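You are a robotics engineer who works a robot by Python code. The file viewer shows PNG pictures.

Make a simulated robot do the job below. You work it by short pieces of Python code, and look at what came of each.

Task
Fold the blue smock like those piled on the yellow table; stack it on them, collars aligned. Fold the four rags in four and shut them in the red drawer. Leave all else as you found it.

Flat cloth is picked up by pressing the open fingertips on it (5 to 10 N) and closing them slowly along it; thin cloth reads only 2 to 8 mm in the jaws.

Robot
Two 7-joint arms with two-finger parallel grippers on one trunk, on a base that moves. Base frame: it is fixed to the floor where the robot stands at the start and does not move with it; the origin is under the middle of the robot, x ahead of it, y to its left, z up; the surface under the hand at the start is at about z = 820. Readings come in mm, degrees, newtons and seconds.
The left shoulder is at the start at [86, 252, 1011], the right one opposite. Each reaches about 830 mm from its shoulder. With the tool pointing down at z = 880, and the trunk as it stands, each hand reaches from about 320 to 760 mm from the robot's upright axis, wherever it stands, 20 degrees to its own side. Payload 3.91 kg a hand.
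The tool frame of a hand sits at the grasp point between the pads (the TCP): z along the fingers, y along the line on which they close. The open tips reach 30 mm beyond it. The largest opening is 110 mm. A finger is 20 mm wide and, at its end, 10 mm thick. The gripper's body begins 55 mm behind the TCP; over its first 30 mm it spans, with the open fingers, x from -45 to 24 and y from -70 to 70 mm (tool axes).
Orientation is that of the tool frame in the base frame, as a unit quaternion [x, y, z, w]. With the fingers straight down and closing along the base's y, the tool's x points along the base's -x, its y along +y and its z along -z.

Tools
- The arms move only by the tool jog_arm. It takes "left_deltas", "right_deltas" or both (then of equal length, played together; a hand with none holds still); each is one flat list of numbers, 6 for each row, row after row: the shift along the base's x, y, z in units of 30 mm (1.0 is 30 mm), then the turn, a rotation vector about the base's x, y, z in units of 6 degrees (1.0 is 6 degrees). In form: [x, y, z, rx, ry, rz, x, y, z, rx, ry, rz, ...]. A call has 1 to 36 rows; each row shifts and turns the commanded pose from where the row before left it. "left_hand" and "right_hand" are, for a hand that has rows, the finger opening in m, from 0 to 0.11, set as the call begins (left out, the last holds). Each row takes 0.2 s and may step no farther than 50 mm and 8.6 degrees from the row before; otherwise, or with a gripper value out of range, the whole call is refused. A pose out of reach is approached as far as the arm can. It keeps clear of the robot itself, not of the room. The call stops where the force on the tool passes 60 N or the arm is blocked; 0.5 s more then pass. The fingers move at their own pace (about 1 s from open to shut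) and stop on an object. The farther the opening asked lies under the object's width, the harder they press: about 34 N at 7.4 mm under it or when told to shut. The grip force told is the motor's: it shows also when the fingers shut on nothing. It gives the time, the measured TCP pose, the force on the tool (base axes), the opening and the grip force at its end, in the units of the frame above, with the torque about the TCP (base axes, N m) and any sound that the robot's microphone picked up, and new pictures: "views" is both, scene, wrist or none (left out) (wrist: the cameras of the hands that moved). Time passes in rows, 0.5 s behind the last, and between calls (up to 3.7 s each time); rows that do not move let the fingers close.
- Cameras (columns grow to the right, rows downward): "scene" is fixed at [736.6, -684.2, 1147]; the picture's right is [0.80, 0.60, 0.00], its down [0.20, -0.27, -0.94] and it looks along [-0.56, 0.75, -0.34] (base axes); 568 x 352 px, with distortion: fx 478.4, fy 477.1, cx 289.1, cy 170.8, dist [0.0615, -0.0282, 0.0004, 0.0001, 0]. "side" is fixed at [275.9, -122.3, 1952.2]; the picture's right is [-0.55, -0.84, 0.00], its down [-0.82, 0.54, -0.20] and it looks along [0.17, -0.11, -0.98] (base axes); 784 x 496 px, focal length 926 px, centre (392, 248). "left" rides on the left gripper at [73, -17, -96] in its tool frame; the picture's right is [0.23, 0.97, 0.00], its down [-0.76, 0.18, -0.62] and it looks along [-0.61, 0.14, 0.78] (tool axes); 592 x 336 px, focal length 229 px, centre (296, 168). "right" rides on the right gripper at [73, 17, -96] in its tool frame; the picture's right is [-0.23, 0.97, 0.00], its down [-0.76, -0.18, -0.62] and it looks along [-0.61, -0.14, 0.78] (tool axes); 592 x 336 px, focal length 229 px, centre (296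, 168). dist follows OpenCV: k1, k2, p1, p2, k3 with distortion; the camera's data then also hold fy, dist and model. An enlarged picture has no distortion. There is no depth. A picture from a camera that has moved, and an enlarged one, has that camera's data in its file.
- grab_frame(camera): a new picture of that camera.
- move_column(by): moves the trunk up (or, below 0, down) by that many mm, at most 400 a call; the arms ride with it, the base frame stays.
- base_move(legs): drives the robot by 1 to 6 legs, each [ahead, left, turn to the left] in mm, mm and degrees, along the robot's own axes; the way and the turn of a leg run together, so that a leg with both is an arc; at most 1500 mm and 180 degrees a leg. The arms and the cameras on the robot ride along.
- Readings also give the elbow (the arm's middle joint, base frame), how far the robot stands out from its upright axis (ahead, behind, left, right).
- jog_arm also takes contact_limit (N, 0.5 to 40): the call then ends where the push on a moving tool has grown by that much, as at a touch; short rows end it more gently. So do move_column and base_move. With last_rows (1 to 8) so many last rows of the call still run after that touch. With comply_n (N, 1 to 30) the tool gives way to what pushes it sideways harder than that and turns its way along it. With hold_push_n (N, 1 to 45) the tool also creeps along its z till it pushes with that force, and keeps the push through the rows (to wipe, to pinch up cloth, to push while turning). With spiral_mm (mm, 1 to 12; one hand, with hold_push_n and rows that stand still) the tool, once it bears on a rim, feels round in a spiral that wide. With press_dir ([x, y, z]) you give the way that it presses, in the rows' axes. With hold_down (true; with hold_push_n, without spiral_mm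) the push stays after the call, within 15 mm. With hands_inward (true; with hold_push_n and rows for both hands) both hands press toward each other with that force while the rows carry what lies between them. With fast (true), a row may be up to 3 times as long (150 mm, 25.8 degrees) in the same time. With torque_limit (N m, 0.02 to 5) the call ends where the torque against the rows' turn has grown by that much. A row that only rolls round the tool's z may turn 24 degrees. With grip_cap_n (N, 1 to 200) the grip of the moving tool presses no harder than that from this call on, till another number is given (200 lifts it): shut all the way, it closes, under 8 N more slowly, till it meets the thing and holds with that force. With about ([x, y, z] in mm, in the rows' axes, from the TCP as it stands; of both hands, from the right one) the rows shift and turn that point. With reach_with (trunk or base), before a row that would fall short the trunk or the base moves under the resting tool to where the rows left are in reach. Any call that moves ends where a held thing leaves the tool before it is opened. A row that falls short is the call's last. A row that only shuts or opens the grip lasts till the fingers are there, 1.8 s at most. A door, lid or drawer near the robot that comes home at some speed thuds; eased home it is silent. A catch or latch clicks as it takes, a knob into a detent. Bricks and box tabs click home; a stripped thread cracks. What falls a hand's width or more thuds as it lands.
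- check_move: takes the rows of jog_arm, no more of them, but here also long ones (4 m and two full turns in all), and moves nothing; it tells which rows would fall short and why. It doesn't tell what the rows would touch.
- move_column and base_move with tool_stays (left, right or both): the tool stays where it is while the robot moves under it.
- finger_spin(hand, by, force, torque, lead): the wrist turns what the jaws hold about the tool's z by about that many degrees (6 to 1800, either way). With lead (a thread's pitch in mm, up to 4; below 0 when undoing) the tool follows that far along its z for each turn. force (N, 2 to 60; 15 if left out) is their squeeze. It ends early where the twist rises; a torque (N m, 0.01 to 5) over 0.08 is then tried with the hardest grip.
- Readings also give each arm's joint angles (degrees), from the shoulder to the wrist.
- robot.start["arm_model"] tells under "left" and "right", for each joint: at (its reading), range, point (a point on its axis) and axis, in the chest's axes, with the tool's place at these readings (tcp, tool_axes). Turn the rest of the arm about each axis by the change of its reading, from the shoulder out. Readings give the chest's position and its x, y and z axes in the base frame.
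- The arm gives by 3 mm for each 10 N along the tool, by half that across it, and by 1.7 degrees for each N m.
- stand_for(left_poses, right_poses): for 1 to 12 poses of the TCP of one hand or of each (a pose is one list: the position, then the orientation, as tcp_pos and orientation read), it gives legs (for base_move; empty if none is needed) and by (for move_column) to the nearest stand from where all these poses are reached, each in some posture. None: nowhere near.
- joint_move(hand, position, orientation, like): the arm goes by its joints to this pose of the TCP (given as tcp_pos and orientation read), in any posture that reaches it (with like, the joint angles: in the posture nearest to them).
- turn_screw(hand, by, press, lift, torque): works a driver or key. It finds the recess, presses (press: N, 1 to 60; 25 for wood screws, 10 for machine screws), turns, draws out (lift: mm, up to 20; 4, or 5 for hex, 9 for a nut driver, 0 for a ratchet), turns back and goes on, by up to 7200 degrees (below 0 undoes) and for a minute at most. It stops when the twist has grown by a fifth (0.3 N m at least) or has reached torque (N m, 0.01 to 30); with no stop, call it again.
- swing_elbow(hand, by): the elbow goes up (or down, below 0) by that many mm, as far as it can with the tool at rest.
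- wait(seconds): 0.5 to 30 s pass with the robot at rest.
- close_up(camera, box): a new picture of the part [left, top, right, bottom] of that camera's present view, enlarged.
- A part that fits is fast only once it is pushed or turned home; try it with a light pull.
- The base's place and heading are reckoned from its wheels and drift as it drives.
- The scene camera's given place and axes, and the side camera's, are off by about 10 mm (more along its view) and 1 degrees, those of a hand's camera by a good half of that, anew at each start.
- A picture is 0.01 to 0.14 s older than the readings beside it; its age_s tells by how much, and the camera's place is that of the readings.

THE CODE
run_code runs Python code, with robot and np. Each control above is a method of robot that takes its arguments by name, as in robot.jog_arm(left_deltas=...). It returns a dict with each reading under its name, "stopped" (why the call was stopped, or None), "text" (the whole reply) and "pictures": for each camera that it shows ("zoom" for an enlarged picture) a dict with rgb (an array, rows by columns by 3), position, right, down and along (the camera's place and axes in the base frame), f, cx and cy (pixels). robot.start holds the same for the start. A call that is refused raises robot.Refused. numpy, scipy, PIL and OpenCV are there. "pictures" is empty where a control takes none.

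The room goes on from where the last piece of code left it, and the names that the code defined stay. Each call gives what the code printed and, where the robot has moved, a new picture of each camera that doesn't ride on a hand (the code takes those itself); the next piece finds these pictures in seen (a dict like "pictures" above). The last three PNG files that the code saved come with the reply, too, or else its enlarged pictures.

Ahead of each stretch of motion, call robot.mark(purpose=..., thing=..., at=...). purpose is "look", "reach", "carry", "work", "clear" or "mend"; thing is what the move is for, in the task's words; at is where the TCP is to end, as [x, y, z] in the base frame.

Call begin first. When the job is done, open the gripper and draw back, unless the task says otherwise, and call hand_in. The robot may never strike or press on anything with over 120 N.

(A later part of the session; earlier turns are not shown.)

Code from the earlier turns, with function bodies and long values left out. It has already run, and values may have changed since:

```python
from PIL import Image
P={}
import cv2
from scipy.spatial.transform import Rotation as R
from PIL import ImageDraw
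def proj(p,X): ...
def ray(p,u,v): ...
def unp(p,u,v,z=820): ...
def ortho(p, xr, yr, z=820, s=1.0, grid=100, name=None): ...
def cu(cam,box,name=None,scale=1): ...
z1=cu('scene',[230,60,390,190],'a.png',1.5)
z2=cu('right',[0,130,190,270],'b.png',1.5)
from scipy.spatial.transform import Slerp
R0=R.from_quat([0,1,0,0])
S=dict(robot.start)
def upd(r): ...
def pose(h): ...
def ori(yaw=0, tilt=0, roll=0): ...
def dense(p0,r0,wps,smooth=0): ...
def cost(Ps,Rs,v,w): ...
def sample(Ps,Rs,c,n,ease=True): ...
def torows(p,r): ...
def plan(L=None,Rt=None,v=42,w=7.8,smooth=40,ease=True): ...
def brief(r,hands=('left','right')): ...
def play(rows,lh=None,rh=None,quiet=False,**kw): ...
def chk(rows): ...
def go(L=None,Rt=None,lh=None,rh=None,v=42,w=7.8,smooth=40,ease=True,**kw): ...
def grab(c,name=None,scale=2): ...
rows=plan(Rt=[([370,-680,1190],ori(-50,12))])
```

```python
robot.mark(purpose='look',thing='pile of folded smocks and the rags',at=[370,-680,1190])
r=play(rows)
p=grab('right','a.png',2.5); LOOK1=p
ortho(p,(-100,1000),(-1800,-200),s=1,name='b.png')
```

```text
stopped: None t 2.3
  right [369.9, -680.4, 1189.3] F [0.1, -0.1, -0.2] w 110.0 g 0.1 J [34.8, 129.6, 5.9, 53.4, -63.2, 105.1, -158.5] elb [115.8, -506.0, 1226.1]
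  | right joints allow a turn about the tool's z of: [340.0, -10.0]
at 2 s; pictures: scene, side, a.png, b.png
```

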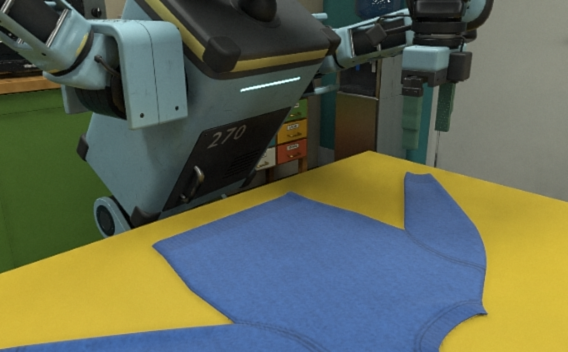

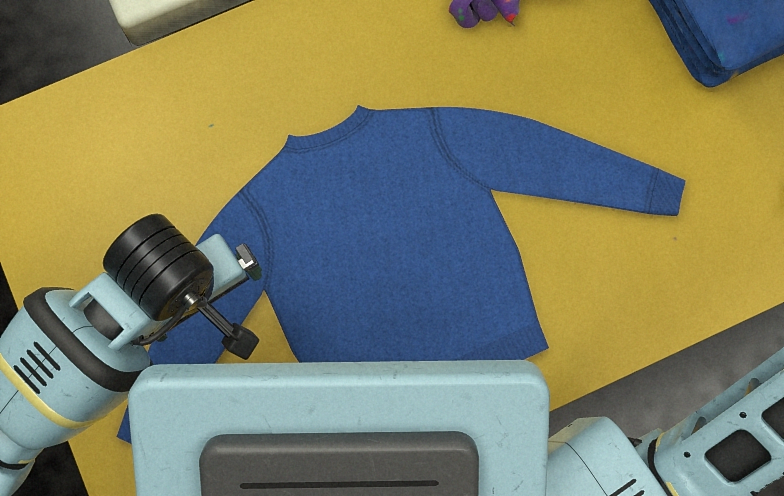

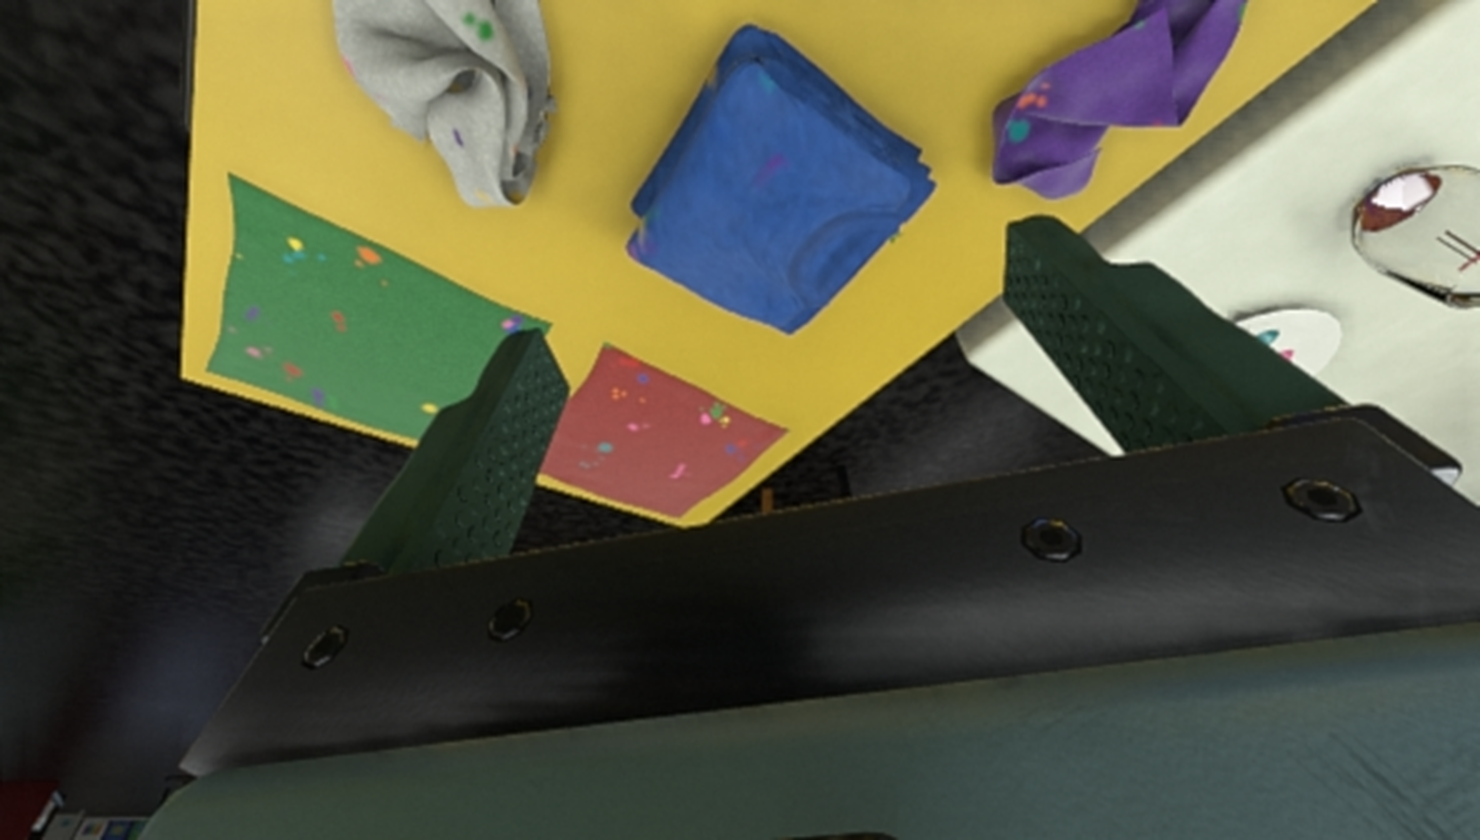

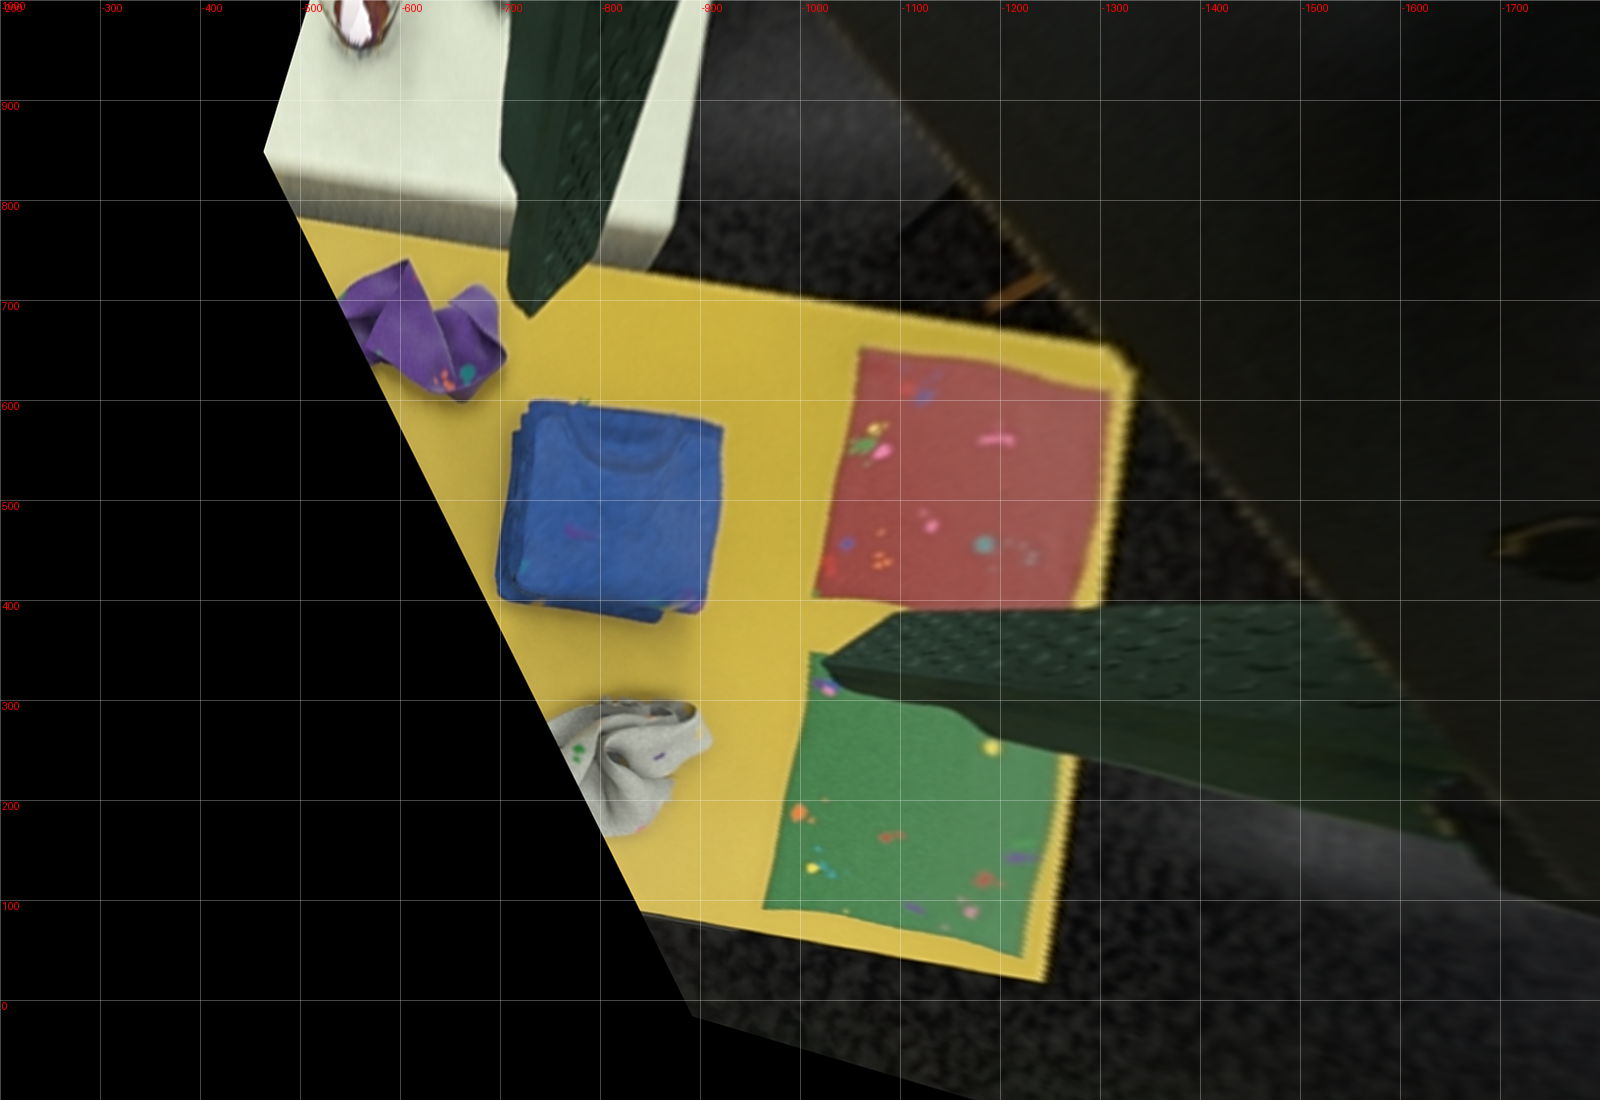

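```python
zp=cu('right',[210,0,420,140],'a.png',1.3)
zg=cu('right',[100,0,260,91],'b.png',1.2)
zv=cu('right',[370,0,530,91],'c.png',1.2)
```

```text
at 2 s; pictures: a.png, b.png, c.png
```

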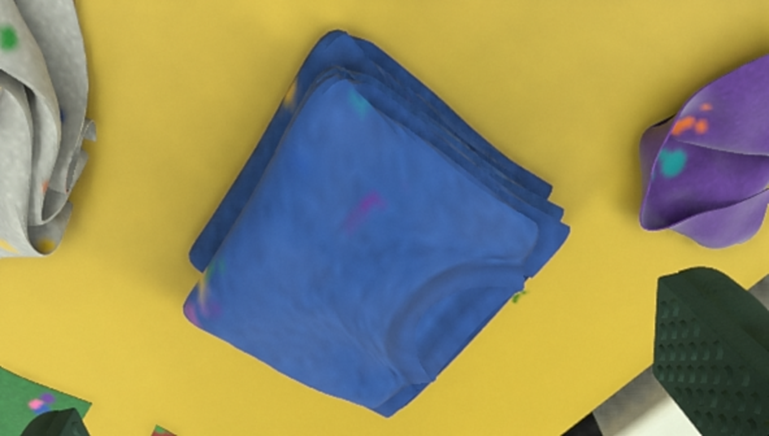

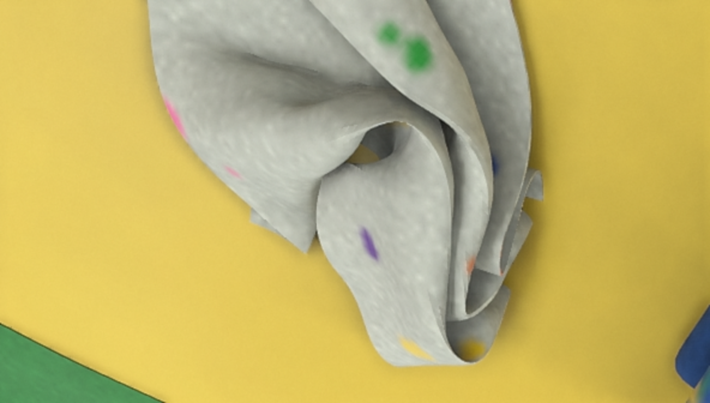

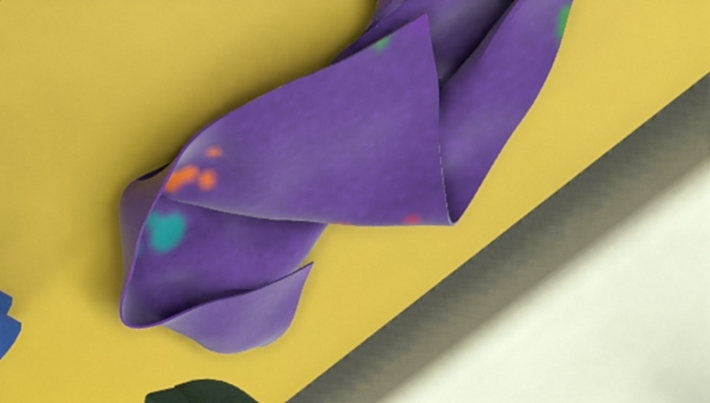

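```python
def tri(obs):
    A=np.zeros((3,3));b=np.zeros(3);L=[]
    for p,u,v in obs:
        d=ray(p,u,v);d/=np.linalg.norm(d);M=np.eye(3)-np.outer(d,d);A+=M;b+=M@p['position'];L.append((M,p['position']))
    X=np.linalg.solve(A,b); return X,[round(float(np.linalg.norm(M@(X-o))),1) for M,o in L]
print(tri([(z2,350/1.5,243/1.5),(zp,368/1.3,207/1.3)]))
print(tri([(z2,381/1.5,179/1.5),(zp,357/1.3,101/1.3)]))
print('right collar end',tri([(z2,290/1.5,385/1.5),(zp,437/1.3,379/1.3)]))
print('red rag pink spot',tri([(z2,107/1.5,362/1.5),(LOOK1,706/2.5,419/2.5)]))
print('red rag corner',tri([(z2,270/1.5,446/1.5),(LOOK1,789/2.5,430/2.5)]))
zp2=cu('right',[240,5,390,138])
ortho(zp2,(340,640),(-960,-660),z=870,s=4,grid=50,name='a.png')
ps=grab('side')
ortho(ps,(150,750),(-750,250),z=822,s=1.5,grid=50,name='b.png')
```

```text
(array([ 446.94, -745.56,  892.57]), [1.5, 1.5])
(array([ 416.48, -702.66,  892.7 ]), [1.6, 1.6])
right collar end (array([ 518.02, -811.98,  919.95]), [9.8, 9.8])
red rag pink spot (array([  543.86, -1063.3 ,   836.27]), [3.1, 3.1])
red rag corner (array([  647.12, -1041.98,   835.7 ]), [5.6, 5.6])
at 2 s; pictures: a.png, b.png
```

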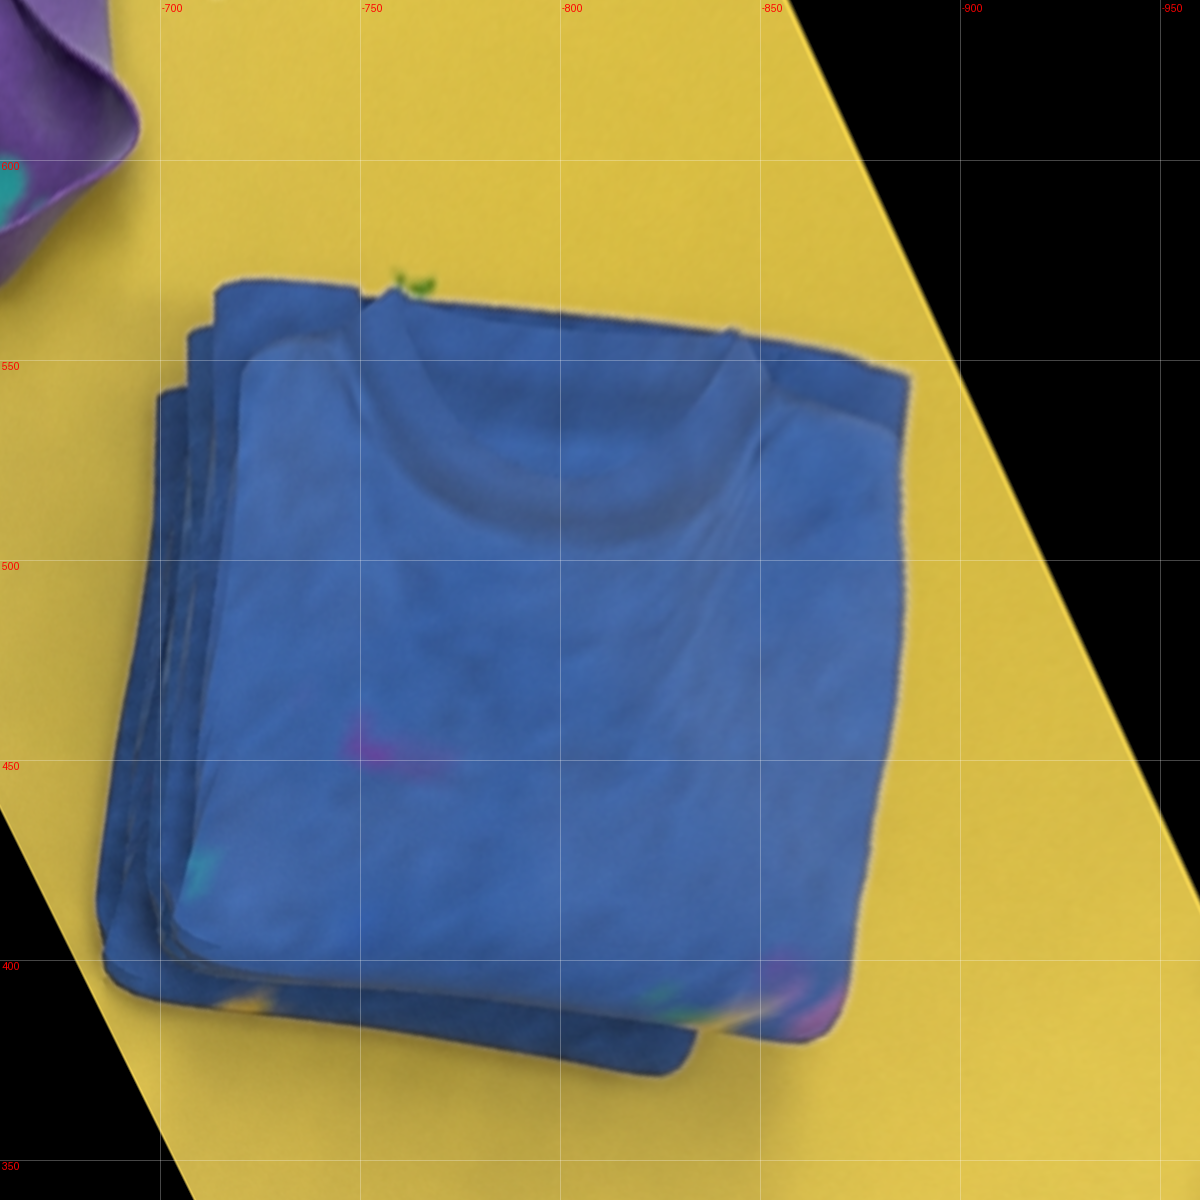

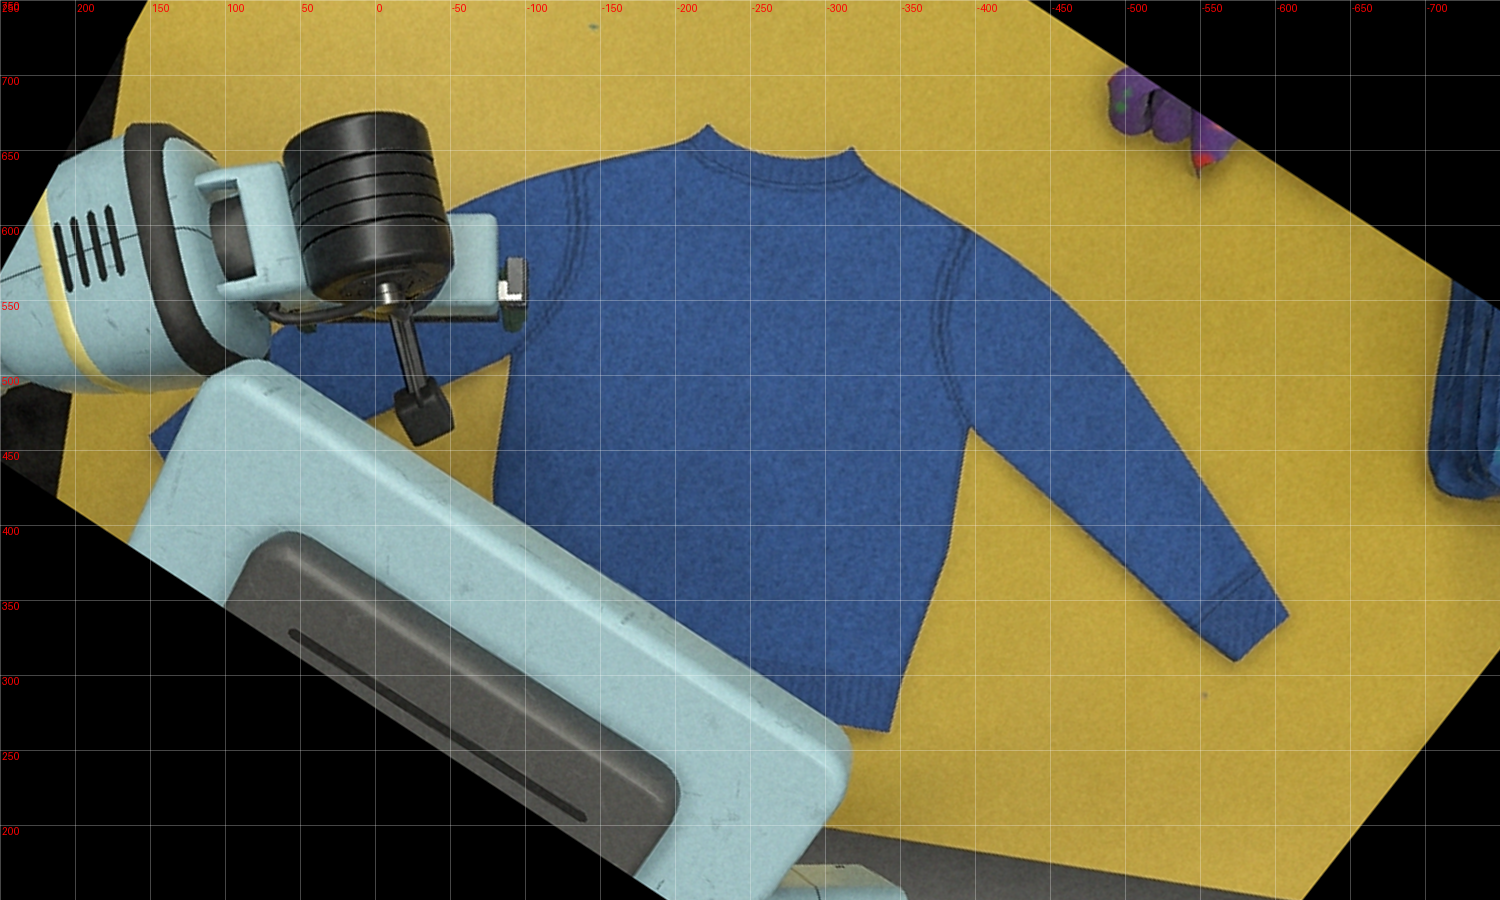

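```python
TH=-9.0
U=np.array([np.cos(np.radians(TH)),np.sin(np.radians(TH)),0]); V=np.array([-U[1],U[0],0]); Z=np.array([0,0,1.])
def W(u,v,z): return u*U+v*V+z*Z
def uv(X): X=np.asarray(X,float); return np.array([X@U,X@V,X[2]])
def O(yaw=0,tilt=0,roll=0): return ori(yaw+TH,tilt,roll)
SIDE0=ps
def base_to(u,v,hd=TH,**kw):
    x,y,h=S['robot x, y, heading']; T=W(u,v,0)[:2]-[x,y]
    dh=(hd-h+180)%360-180
    # an arc: the chord points along the mean heading
    a=np.radians(h+dh/2); k=1 if abs(dh)<1e-3 else np.radians(dh/2)/np.sin(np.radians(dh/2))
    leg=[k*(T[0]*np.cos(a)+T[1]*np.sin(a)),k*(-T[0]*np.sin(a)+T[1]*np.cos(a)),dh]
    r=upd(robot.base_move(legs=[[float(round(t,1)) for t in leg]],**kw)); brief(r); print(r['robot x, y, heading'],uv(list(r['robot x, y, heading'][:2])+[0]),r['stands out']); return r
robot.mark(purpose='reach',thing='blue smock',at=list(W(447,-27,974)))
r=base_to(-50,-167)
```

```text
stopped: None t 4.5
  left [410.7, -274.6, 973.8] F [-0.3, 0.1, 0.1] w 110.0 g 0.0 J [139.4, 5.5, -82.0, 81.7, -76.8, 100.9, -101.9] elb [370.1, 24.1, 1098.0]
  right [181.9, -891.2, 1190.2] F [-0.5, 0.1, -0.3] w 110.0 g 0.2 J [35.0, 129.7, 5.9, 53.7, -63.3, 105.0, -158.2] elb [-41.0, -679.1, 1225.9]
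[-73.9, -162.2, -9.4] [ -47.62 -171.76    0.  ] [540.0, 320.0, 320.0, 730.0]
at 4 s; pictures: scene, side
```

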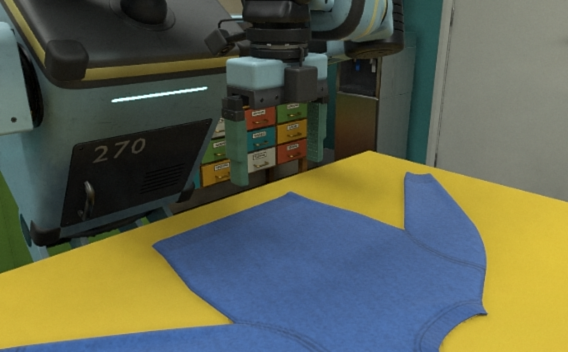

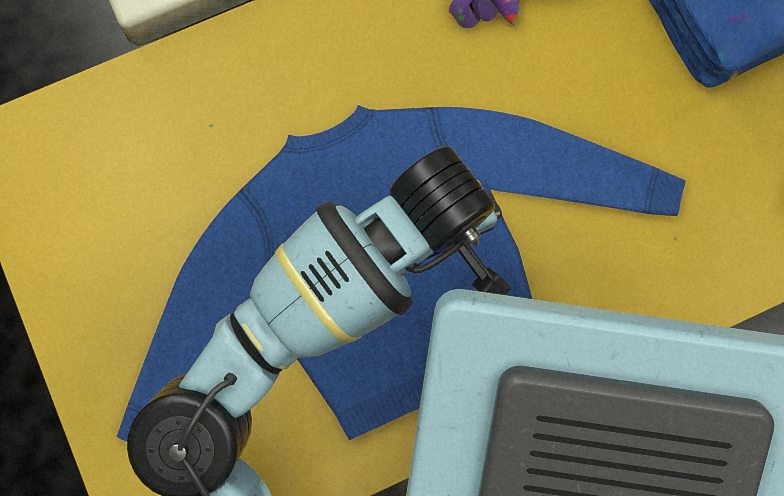

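```python
zd=cu('scene',[190,90,320,195],'a.png',2.5)
pl=grab('left','b.png'); pr=grab('right','c.png')
```

```text
at 4 s; pictures: a.png, b.png, c.png
```

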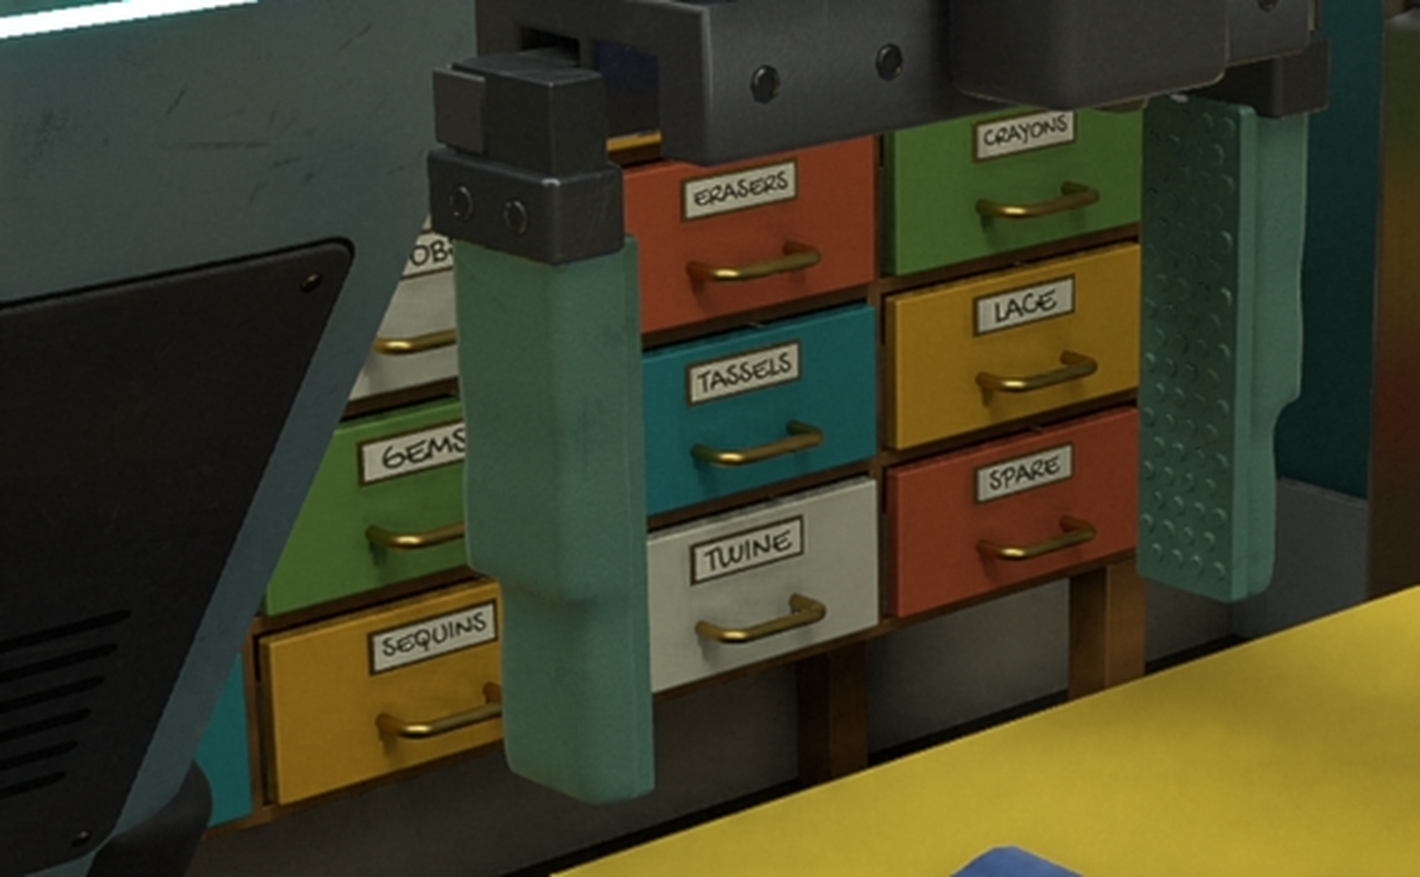

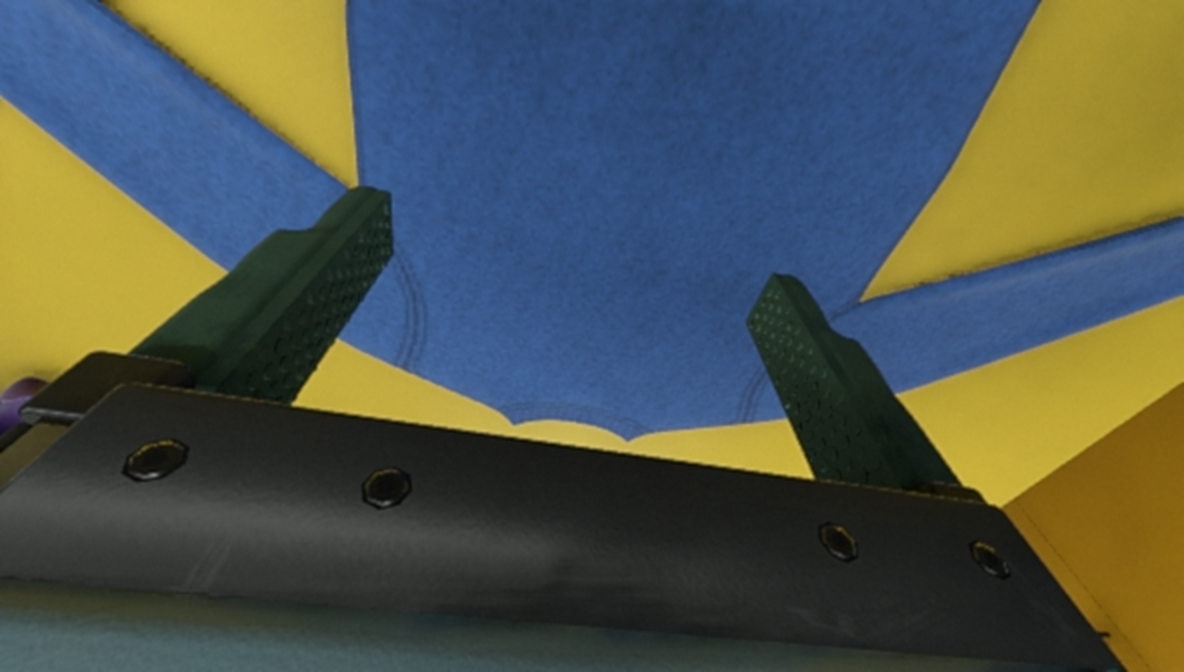

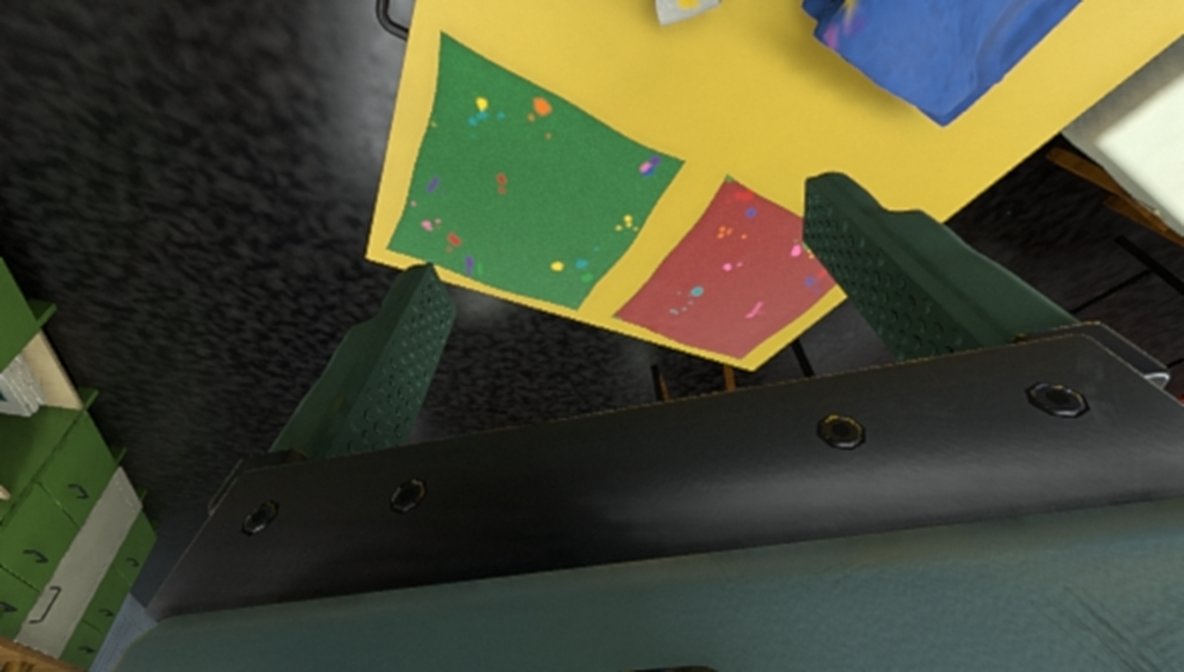

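```python
LOOK2=pr
zh=cu('right',[150,0,270,68],'a.png',1.5)
def orthoT(p,ur,vr,z=821,s=1.0,grid=50,name=None,pts=None,off=(0,0)):
    us=np.arange(ur[1],ur[0],-1/s); vs=np.arange(vr[1],vr[0],-1/s)
    Ug,Vg=np.meshgrid(us,vs,indexing='ij')
    X=(Ug[...,None]+off[0])*U+(Vg[...,None]+off[1])*V+z*Z
    q=proj(p,X).astype(np.float32)
    im=Image.fromarray(cv2.remap(p['rgb'],q[...,0]-.5,q[...,1]-.5,cv2.INTER_CUBIC))
    d=ImageDraw.Draw(im,'RGBA')
    if grid:
        for x in range(int(np.ceil(ur[0]/grid))*grid,int(ur[1])+1,grid):
            r=(ur[1]-x)*s; d.line([(0,r),(im.width,r)],fill=(255,255,255,60)); d.text((2,r),str(x),fill=(255,0,0,255))
        for y in range(int(np.ceil(vr[0]/grid))*grid,int(vr[1])+1,grid):
            c=(vr[1]-y)*s; d.line([(c,0),(c,im.height)],fill=(255,255,255,60)); d.text((c+2,2),str(y),fill=(255,0,0,255))
    for a in (pts or []):
        c=(vr[1]-a[1])*s;r=(ur[1]-a[0])*s; d.ellipse([c-4,r-4,c+4,r+4],outline=(255,0,0,255),width=2)
    if name: im.save(name)
    return im
orthoT(pl,(250,750),(-600,300),s=1.6,name='b.png')
orthoT(seen['side'],(250,750),(-600,300),s=1.6,name='c.png')
```

```text
at 4 s; pictures: a.png, b.png, c.png
```

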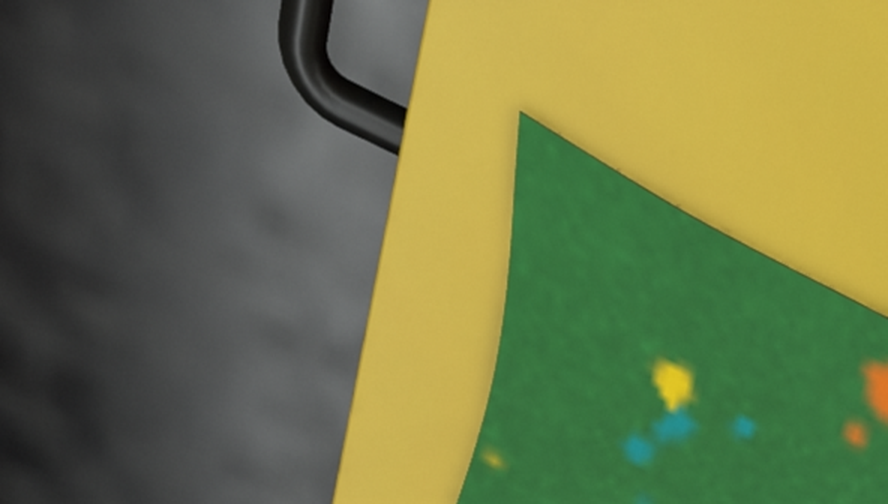

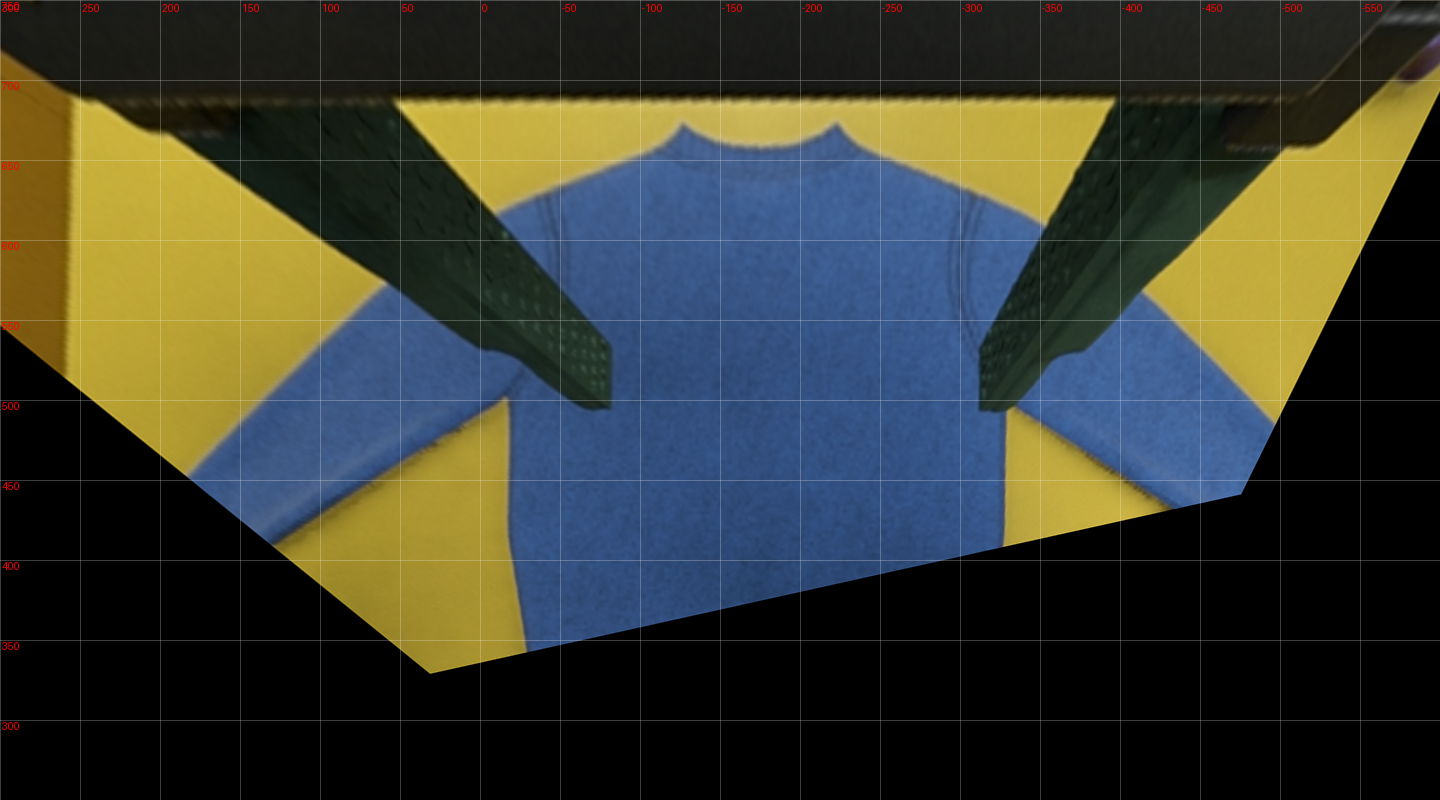

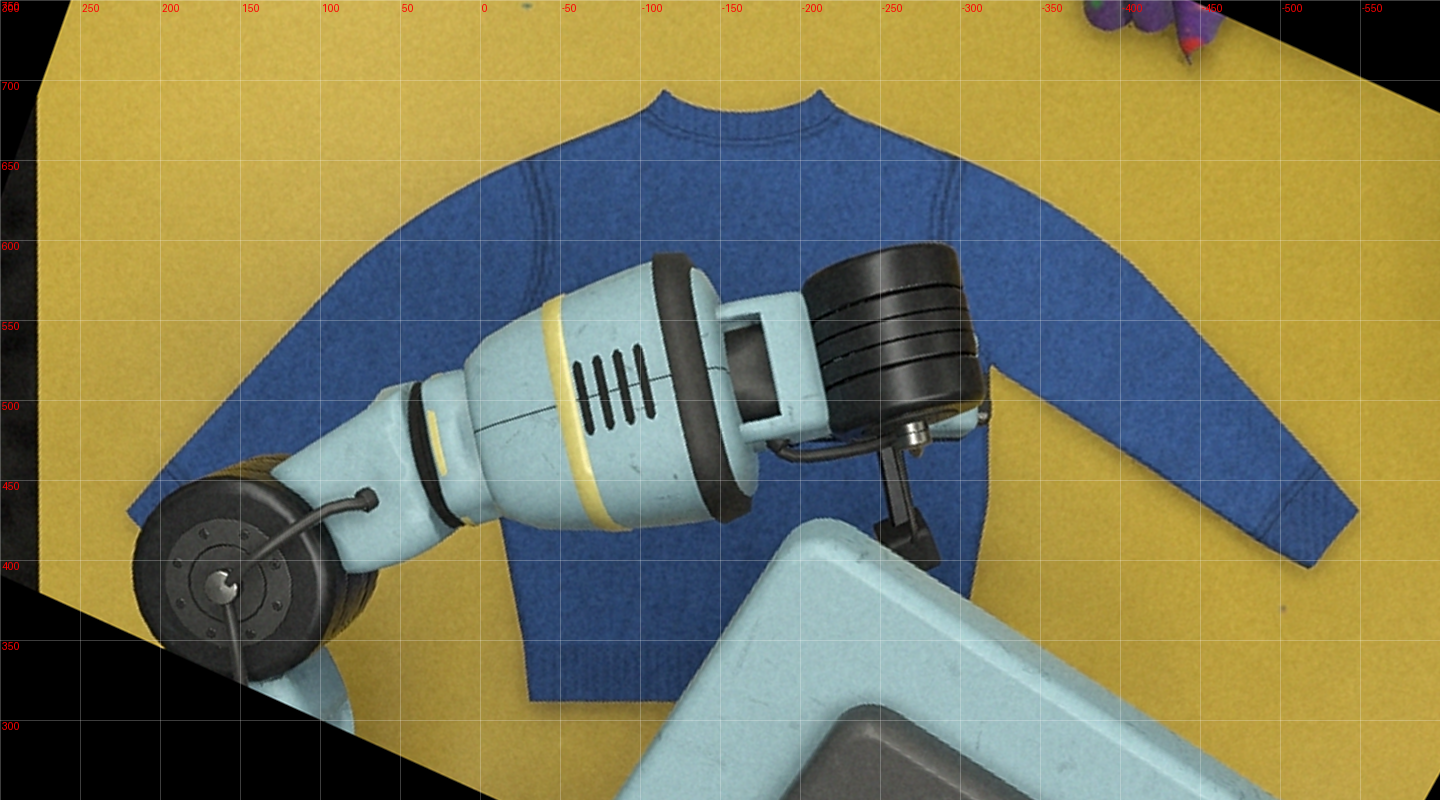

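```python
zs={}
def tipmarks(h,boxes):
    p0,r0=pose(h); ims=[]
    for bx in boxes:
        z=cu(h,bx); im=Image.fromarray(z['rgb']); d=ImageDraw.Draw(im)
        for sx in(-10,10):
            for sy in(-55,55):
                q=proj(z,p0+r0.apply([sx,sy,30])); d.ellipse([q[0]-3,q[1]-3,q[0]+3,q[1]+3],outline='red')
        ims.append(im); zs[h,len(ims)]=z
    o=Image.new('RGB',(sum(i.width for i in ims),max(i.height for i in ims))); x=0
    for i in ims:o.paste(i,(x,0));x+=i.width
    print([i.size for i in ims]); return o
tipmarks('left',[[140,85,246,145],[330,120,436,180]]).save('a.png')
tipmarks('right',[[156,115,262,175],[346,80,452,140]]).save('b.png')
```

```text
[(592, 336), (592, 336)]
[(592, 336), (592, 336)]
at 4 s; pictures: a.png, b.png
```

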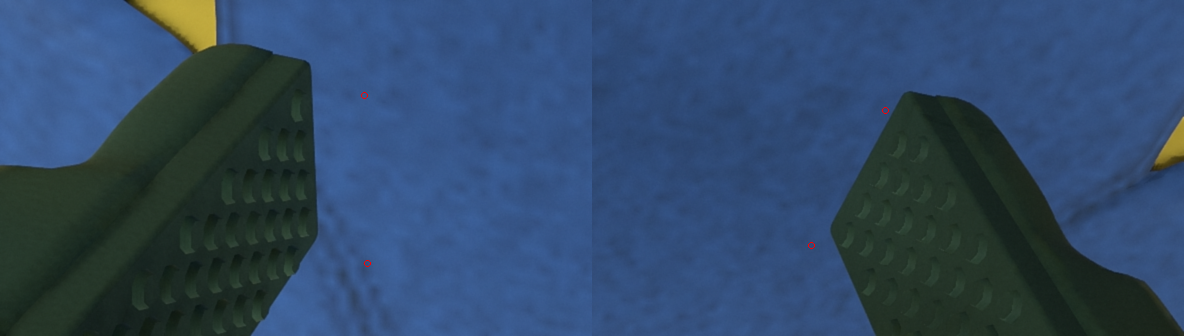

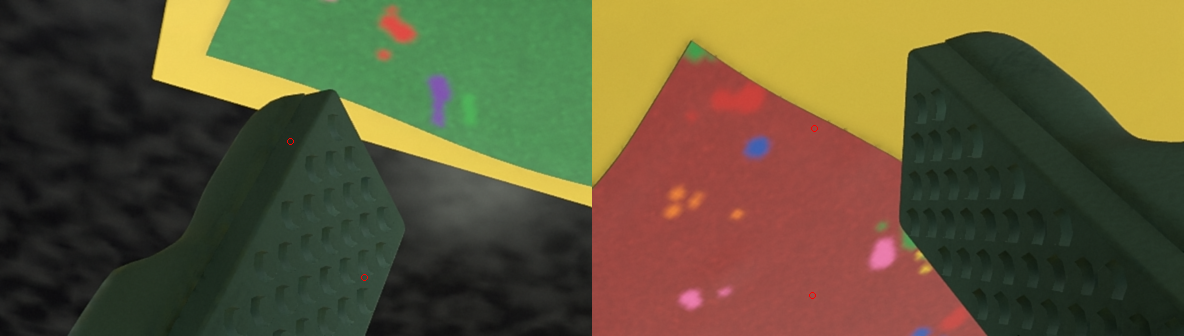

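```python
from scipy.optimize import least_squares
obsT={'left':[(1,[10,-55,30],(310,60)),(1,[-10,-55,30],(317,236)),(2,[10,55,30],(314,91)),(2,[-10,55,30],(238,230))],
      'right':[(1,[10,-55,30],(335,88)),(1,[-10,-55,30],(406,227)),(2,[10,55,30],(316,50)),(2,[-10,55,30],(307,222))]}
def corr(p,x):
    q=dict(p); M=np.stack([p['right'],p['down'],p['along']],1)
    q['position']=p['position']+M@x[:3]; M2=M@R.from_rotvec(np.radians(x[3:])).as_matrix()
    q['right'],q['down'],q['along']=M2.T; return q
CAL={}
TIPP={h:pose(h) for h in('left','right')}
def tipres(h,x):
    p0,r0=TIPP[h]
    return np.concatenate([(proj(corr(zs[h,i],x),p0+r0.apply(X))-q)/3 for i,X,q in obsT[h]])
for h in obsT:
    s=least_squares(lambda x:np.r_[tipres(h,x),x[:3]/4,x[3:]/0.4],np.zeros(6)); CAL[h]=s.x; print(h,s.x,s.fun[:8]*3)
orthoT(corr(pl,CAL['left']),(250,750),(-600,300),s=1.6,name='a.png')
orthoT(corr(LOOK1,CAL['right']),(150,900),(-1300,-400),s=1.4,name='b.png')
orthoT(corr(LOOK2,CAL['right']),(150,900),(-1300,-400),s=1.4,name='c.png')
```

```text
left [ 1.42  0.62  9.48 -0.2  -0.05  0.08] [ 0.45 -3.25  1.44  3.59  0.88 -3.02 -3.02  3.31]
right [-6.63  5.29  5.62 -0.26 -0.17  0.4 ] [-1.31 -3.1   2.74  1.79 -0.66 -3.83 -0.85  5.93]
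at 4 s; pictures: a.png, b.png, c.png
```

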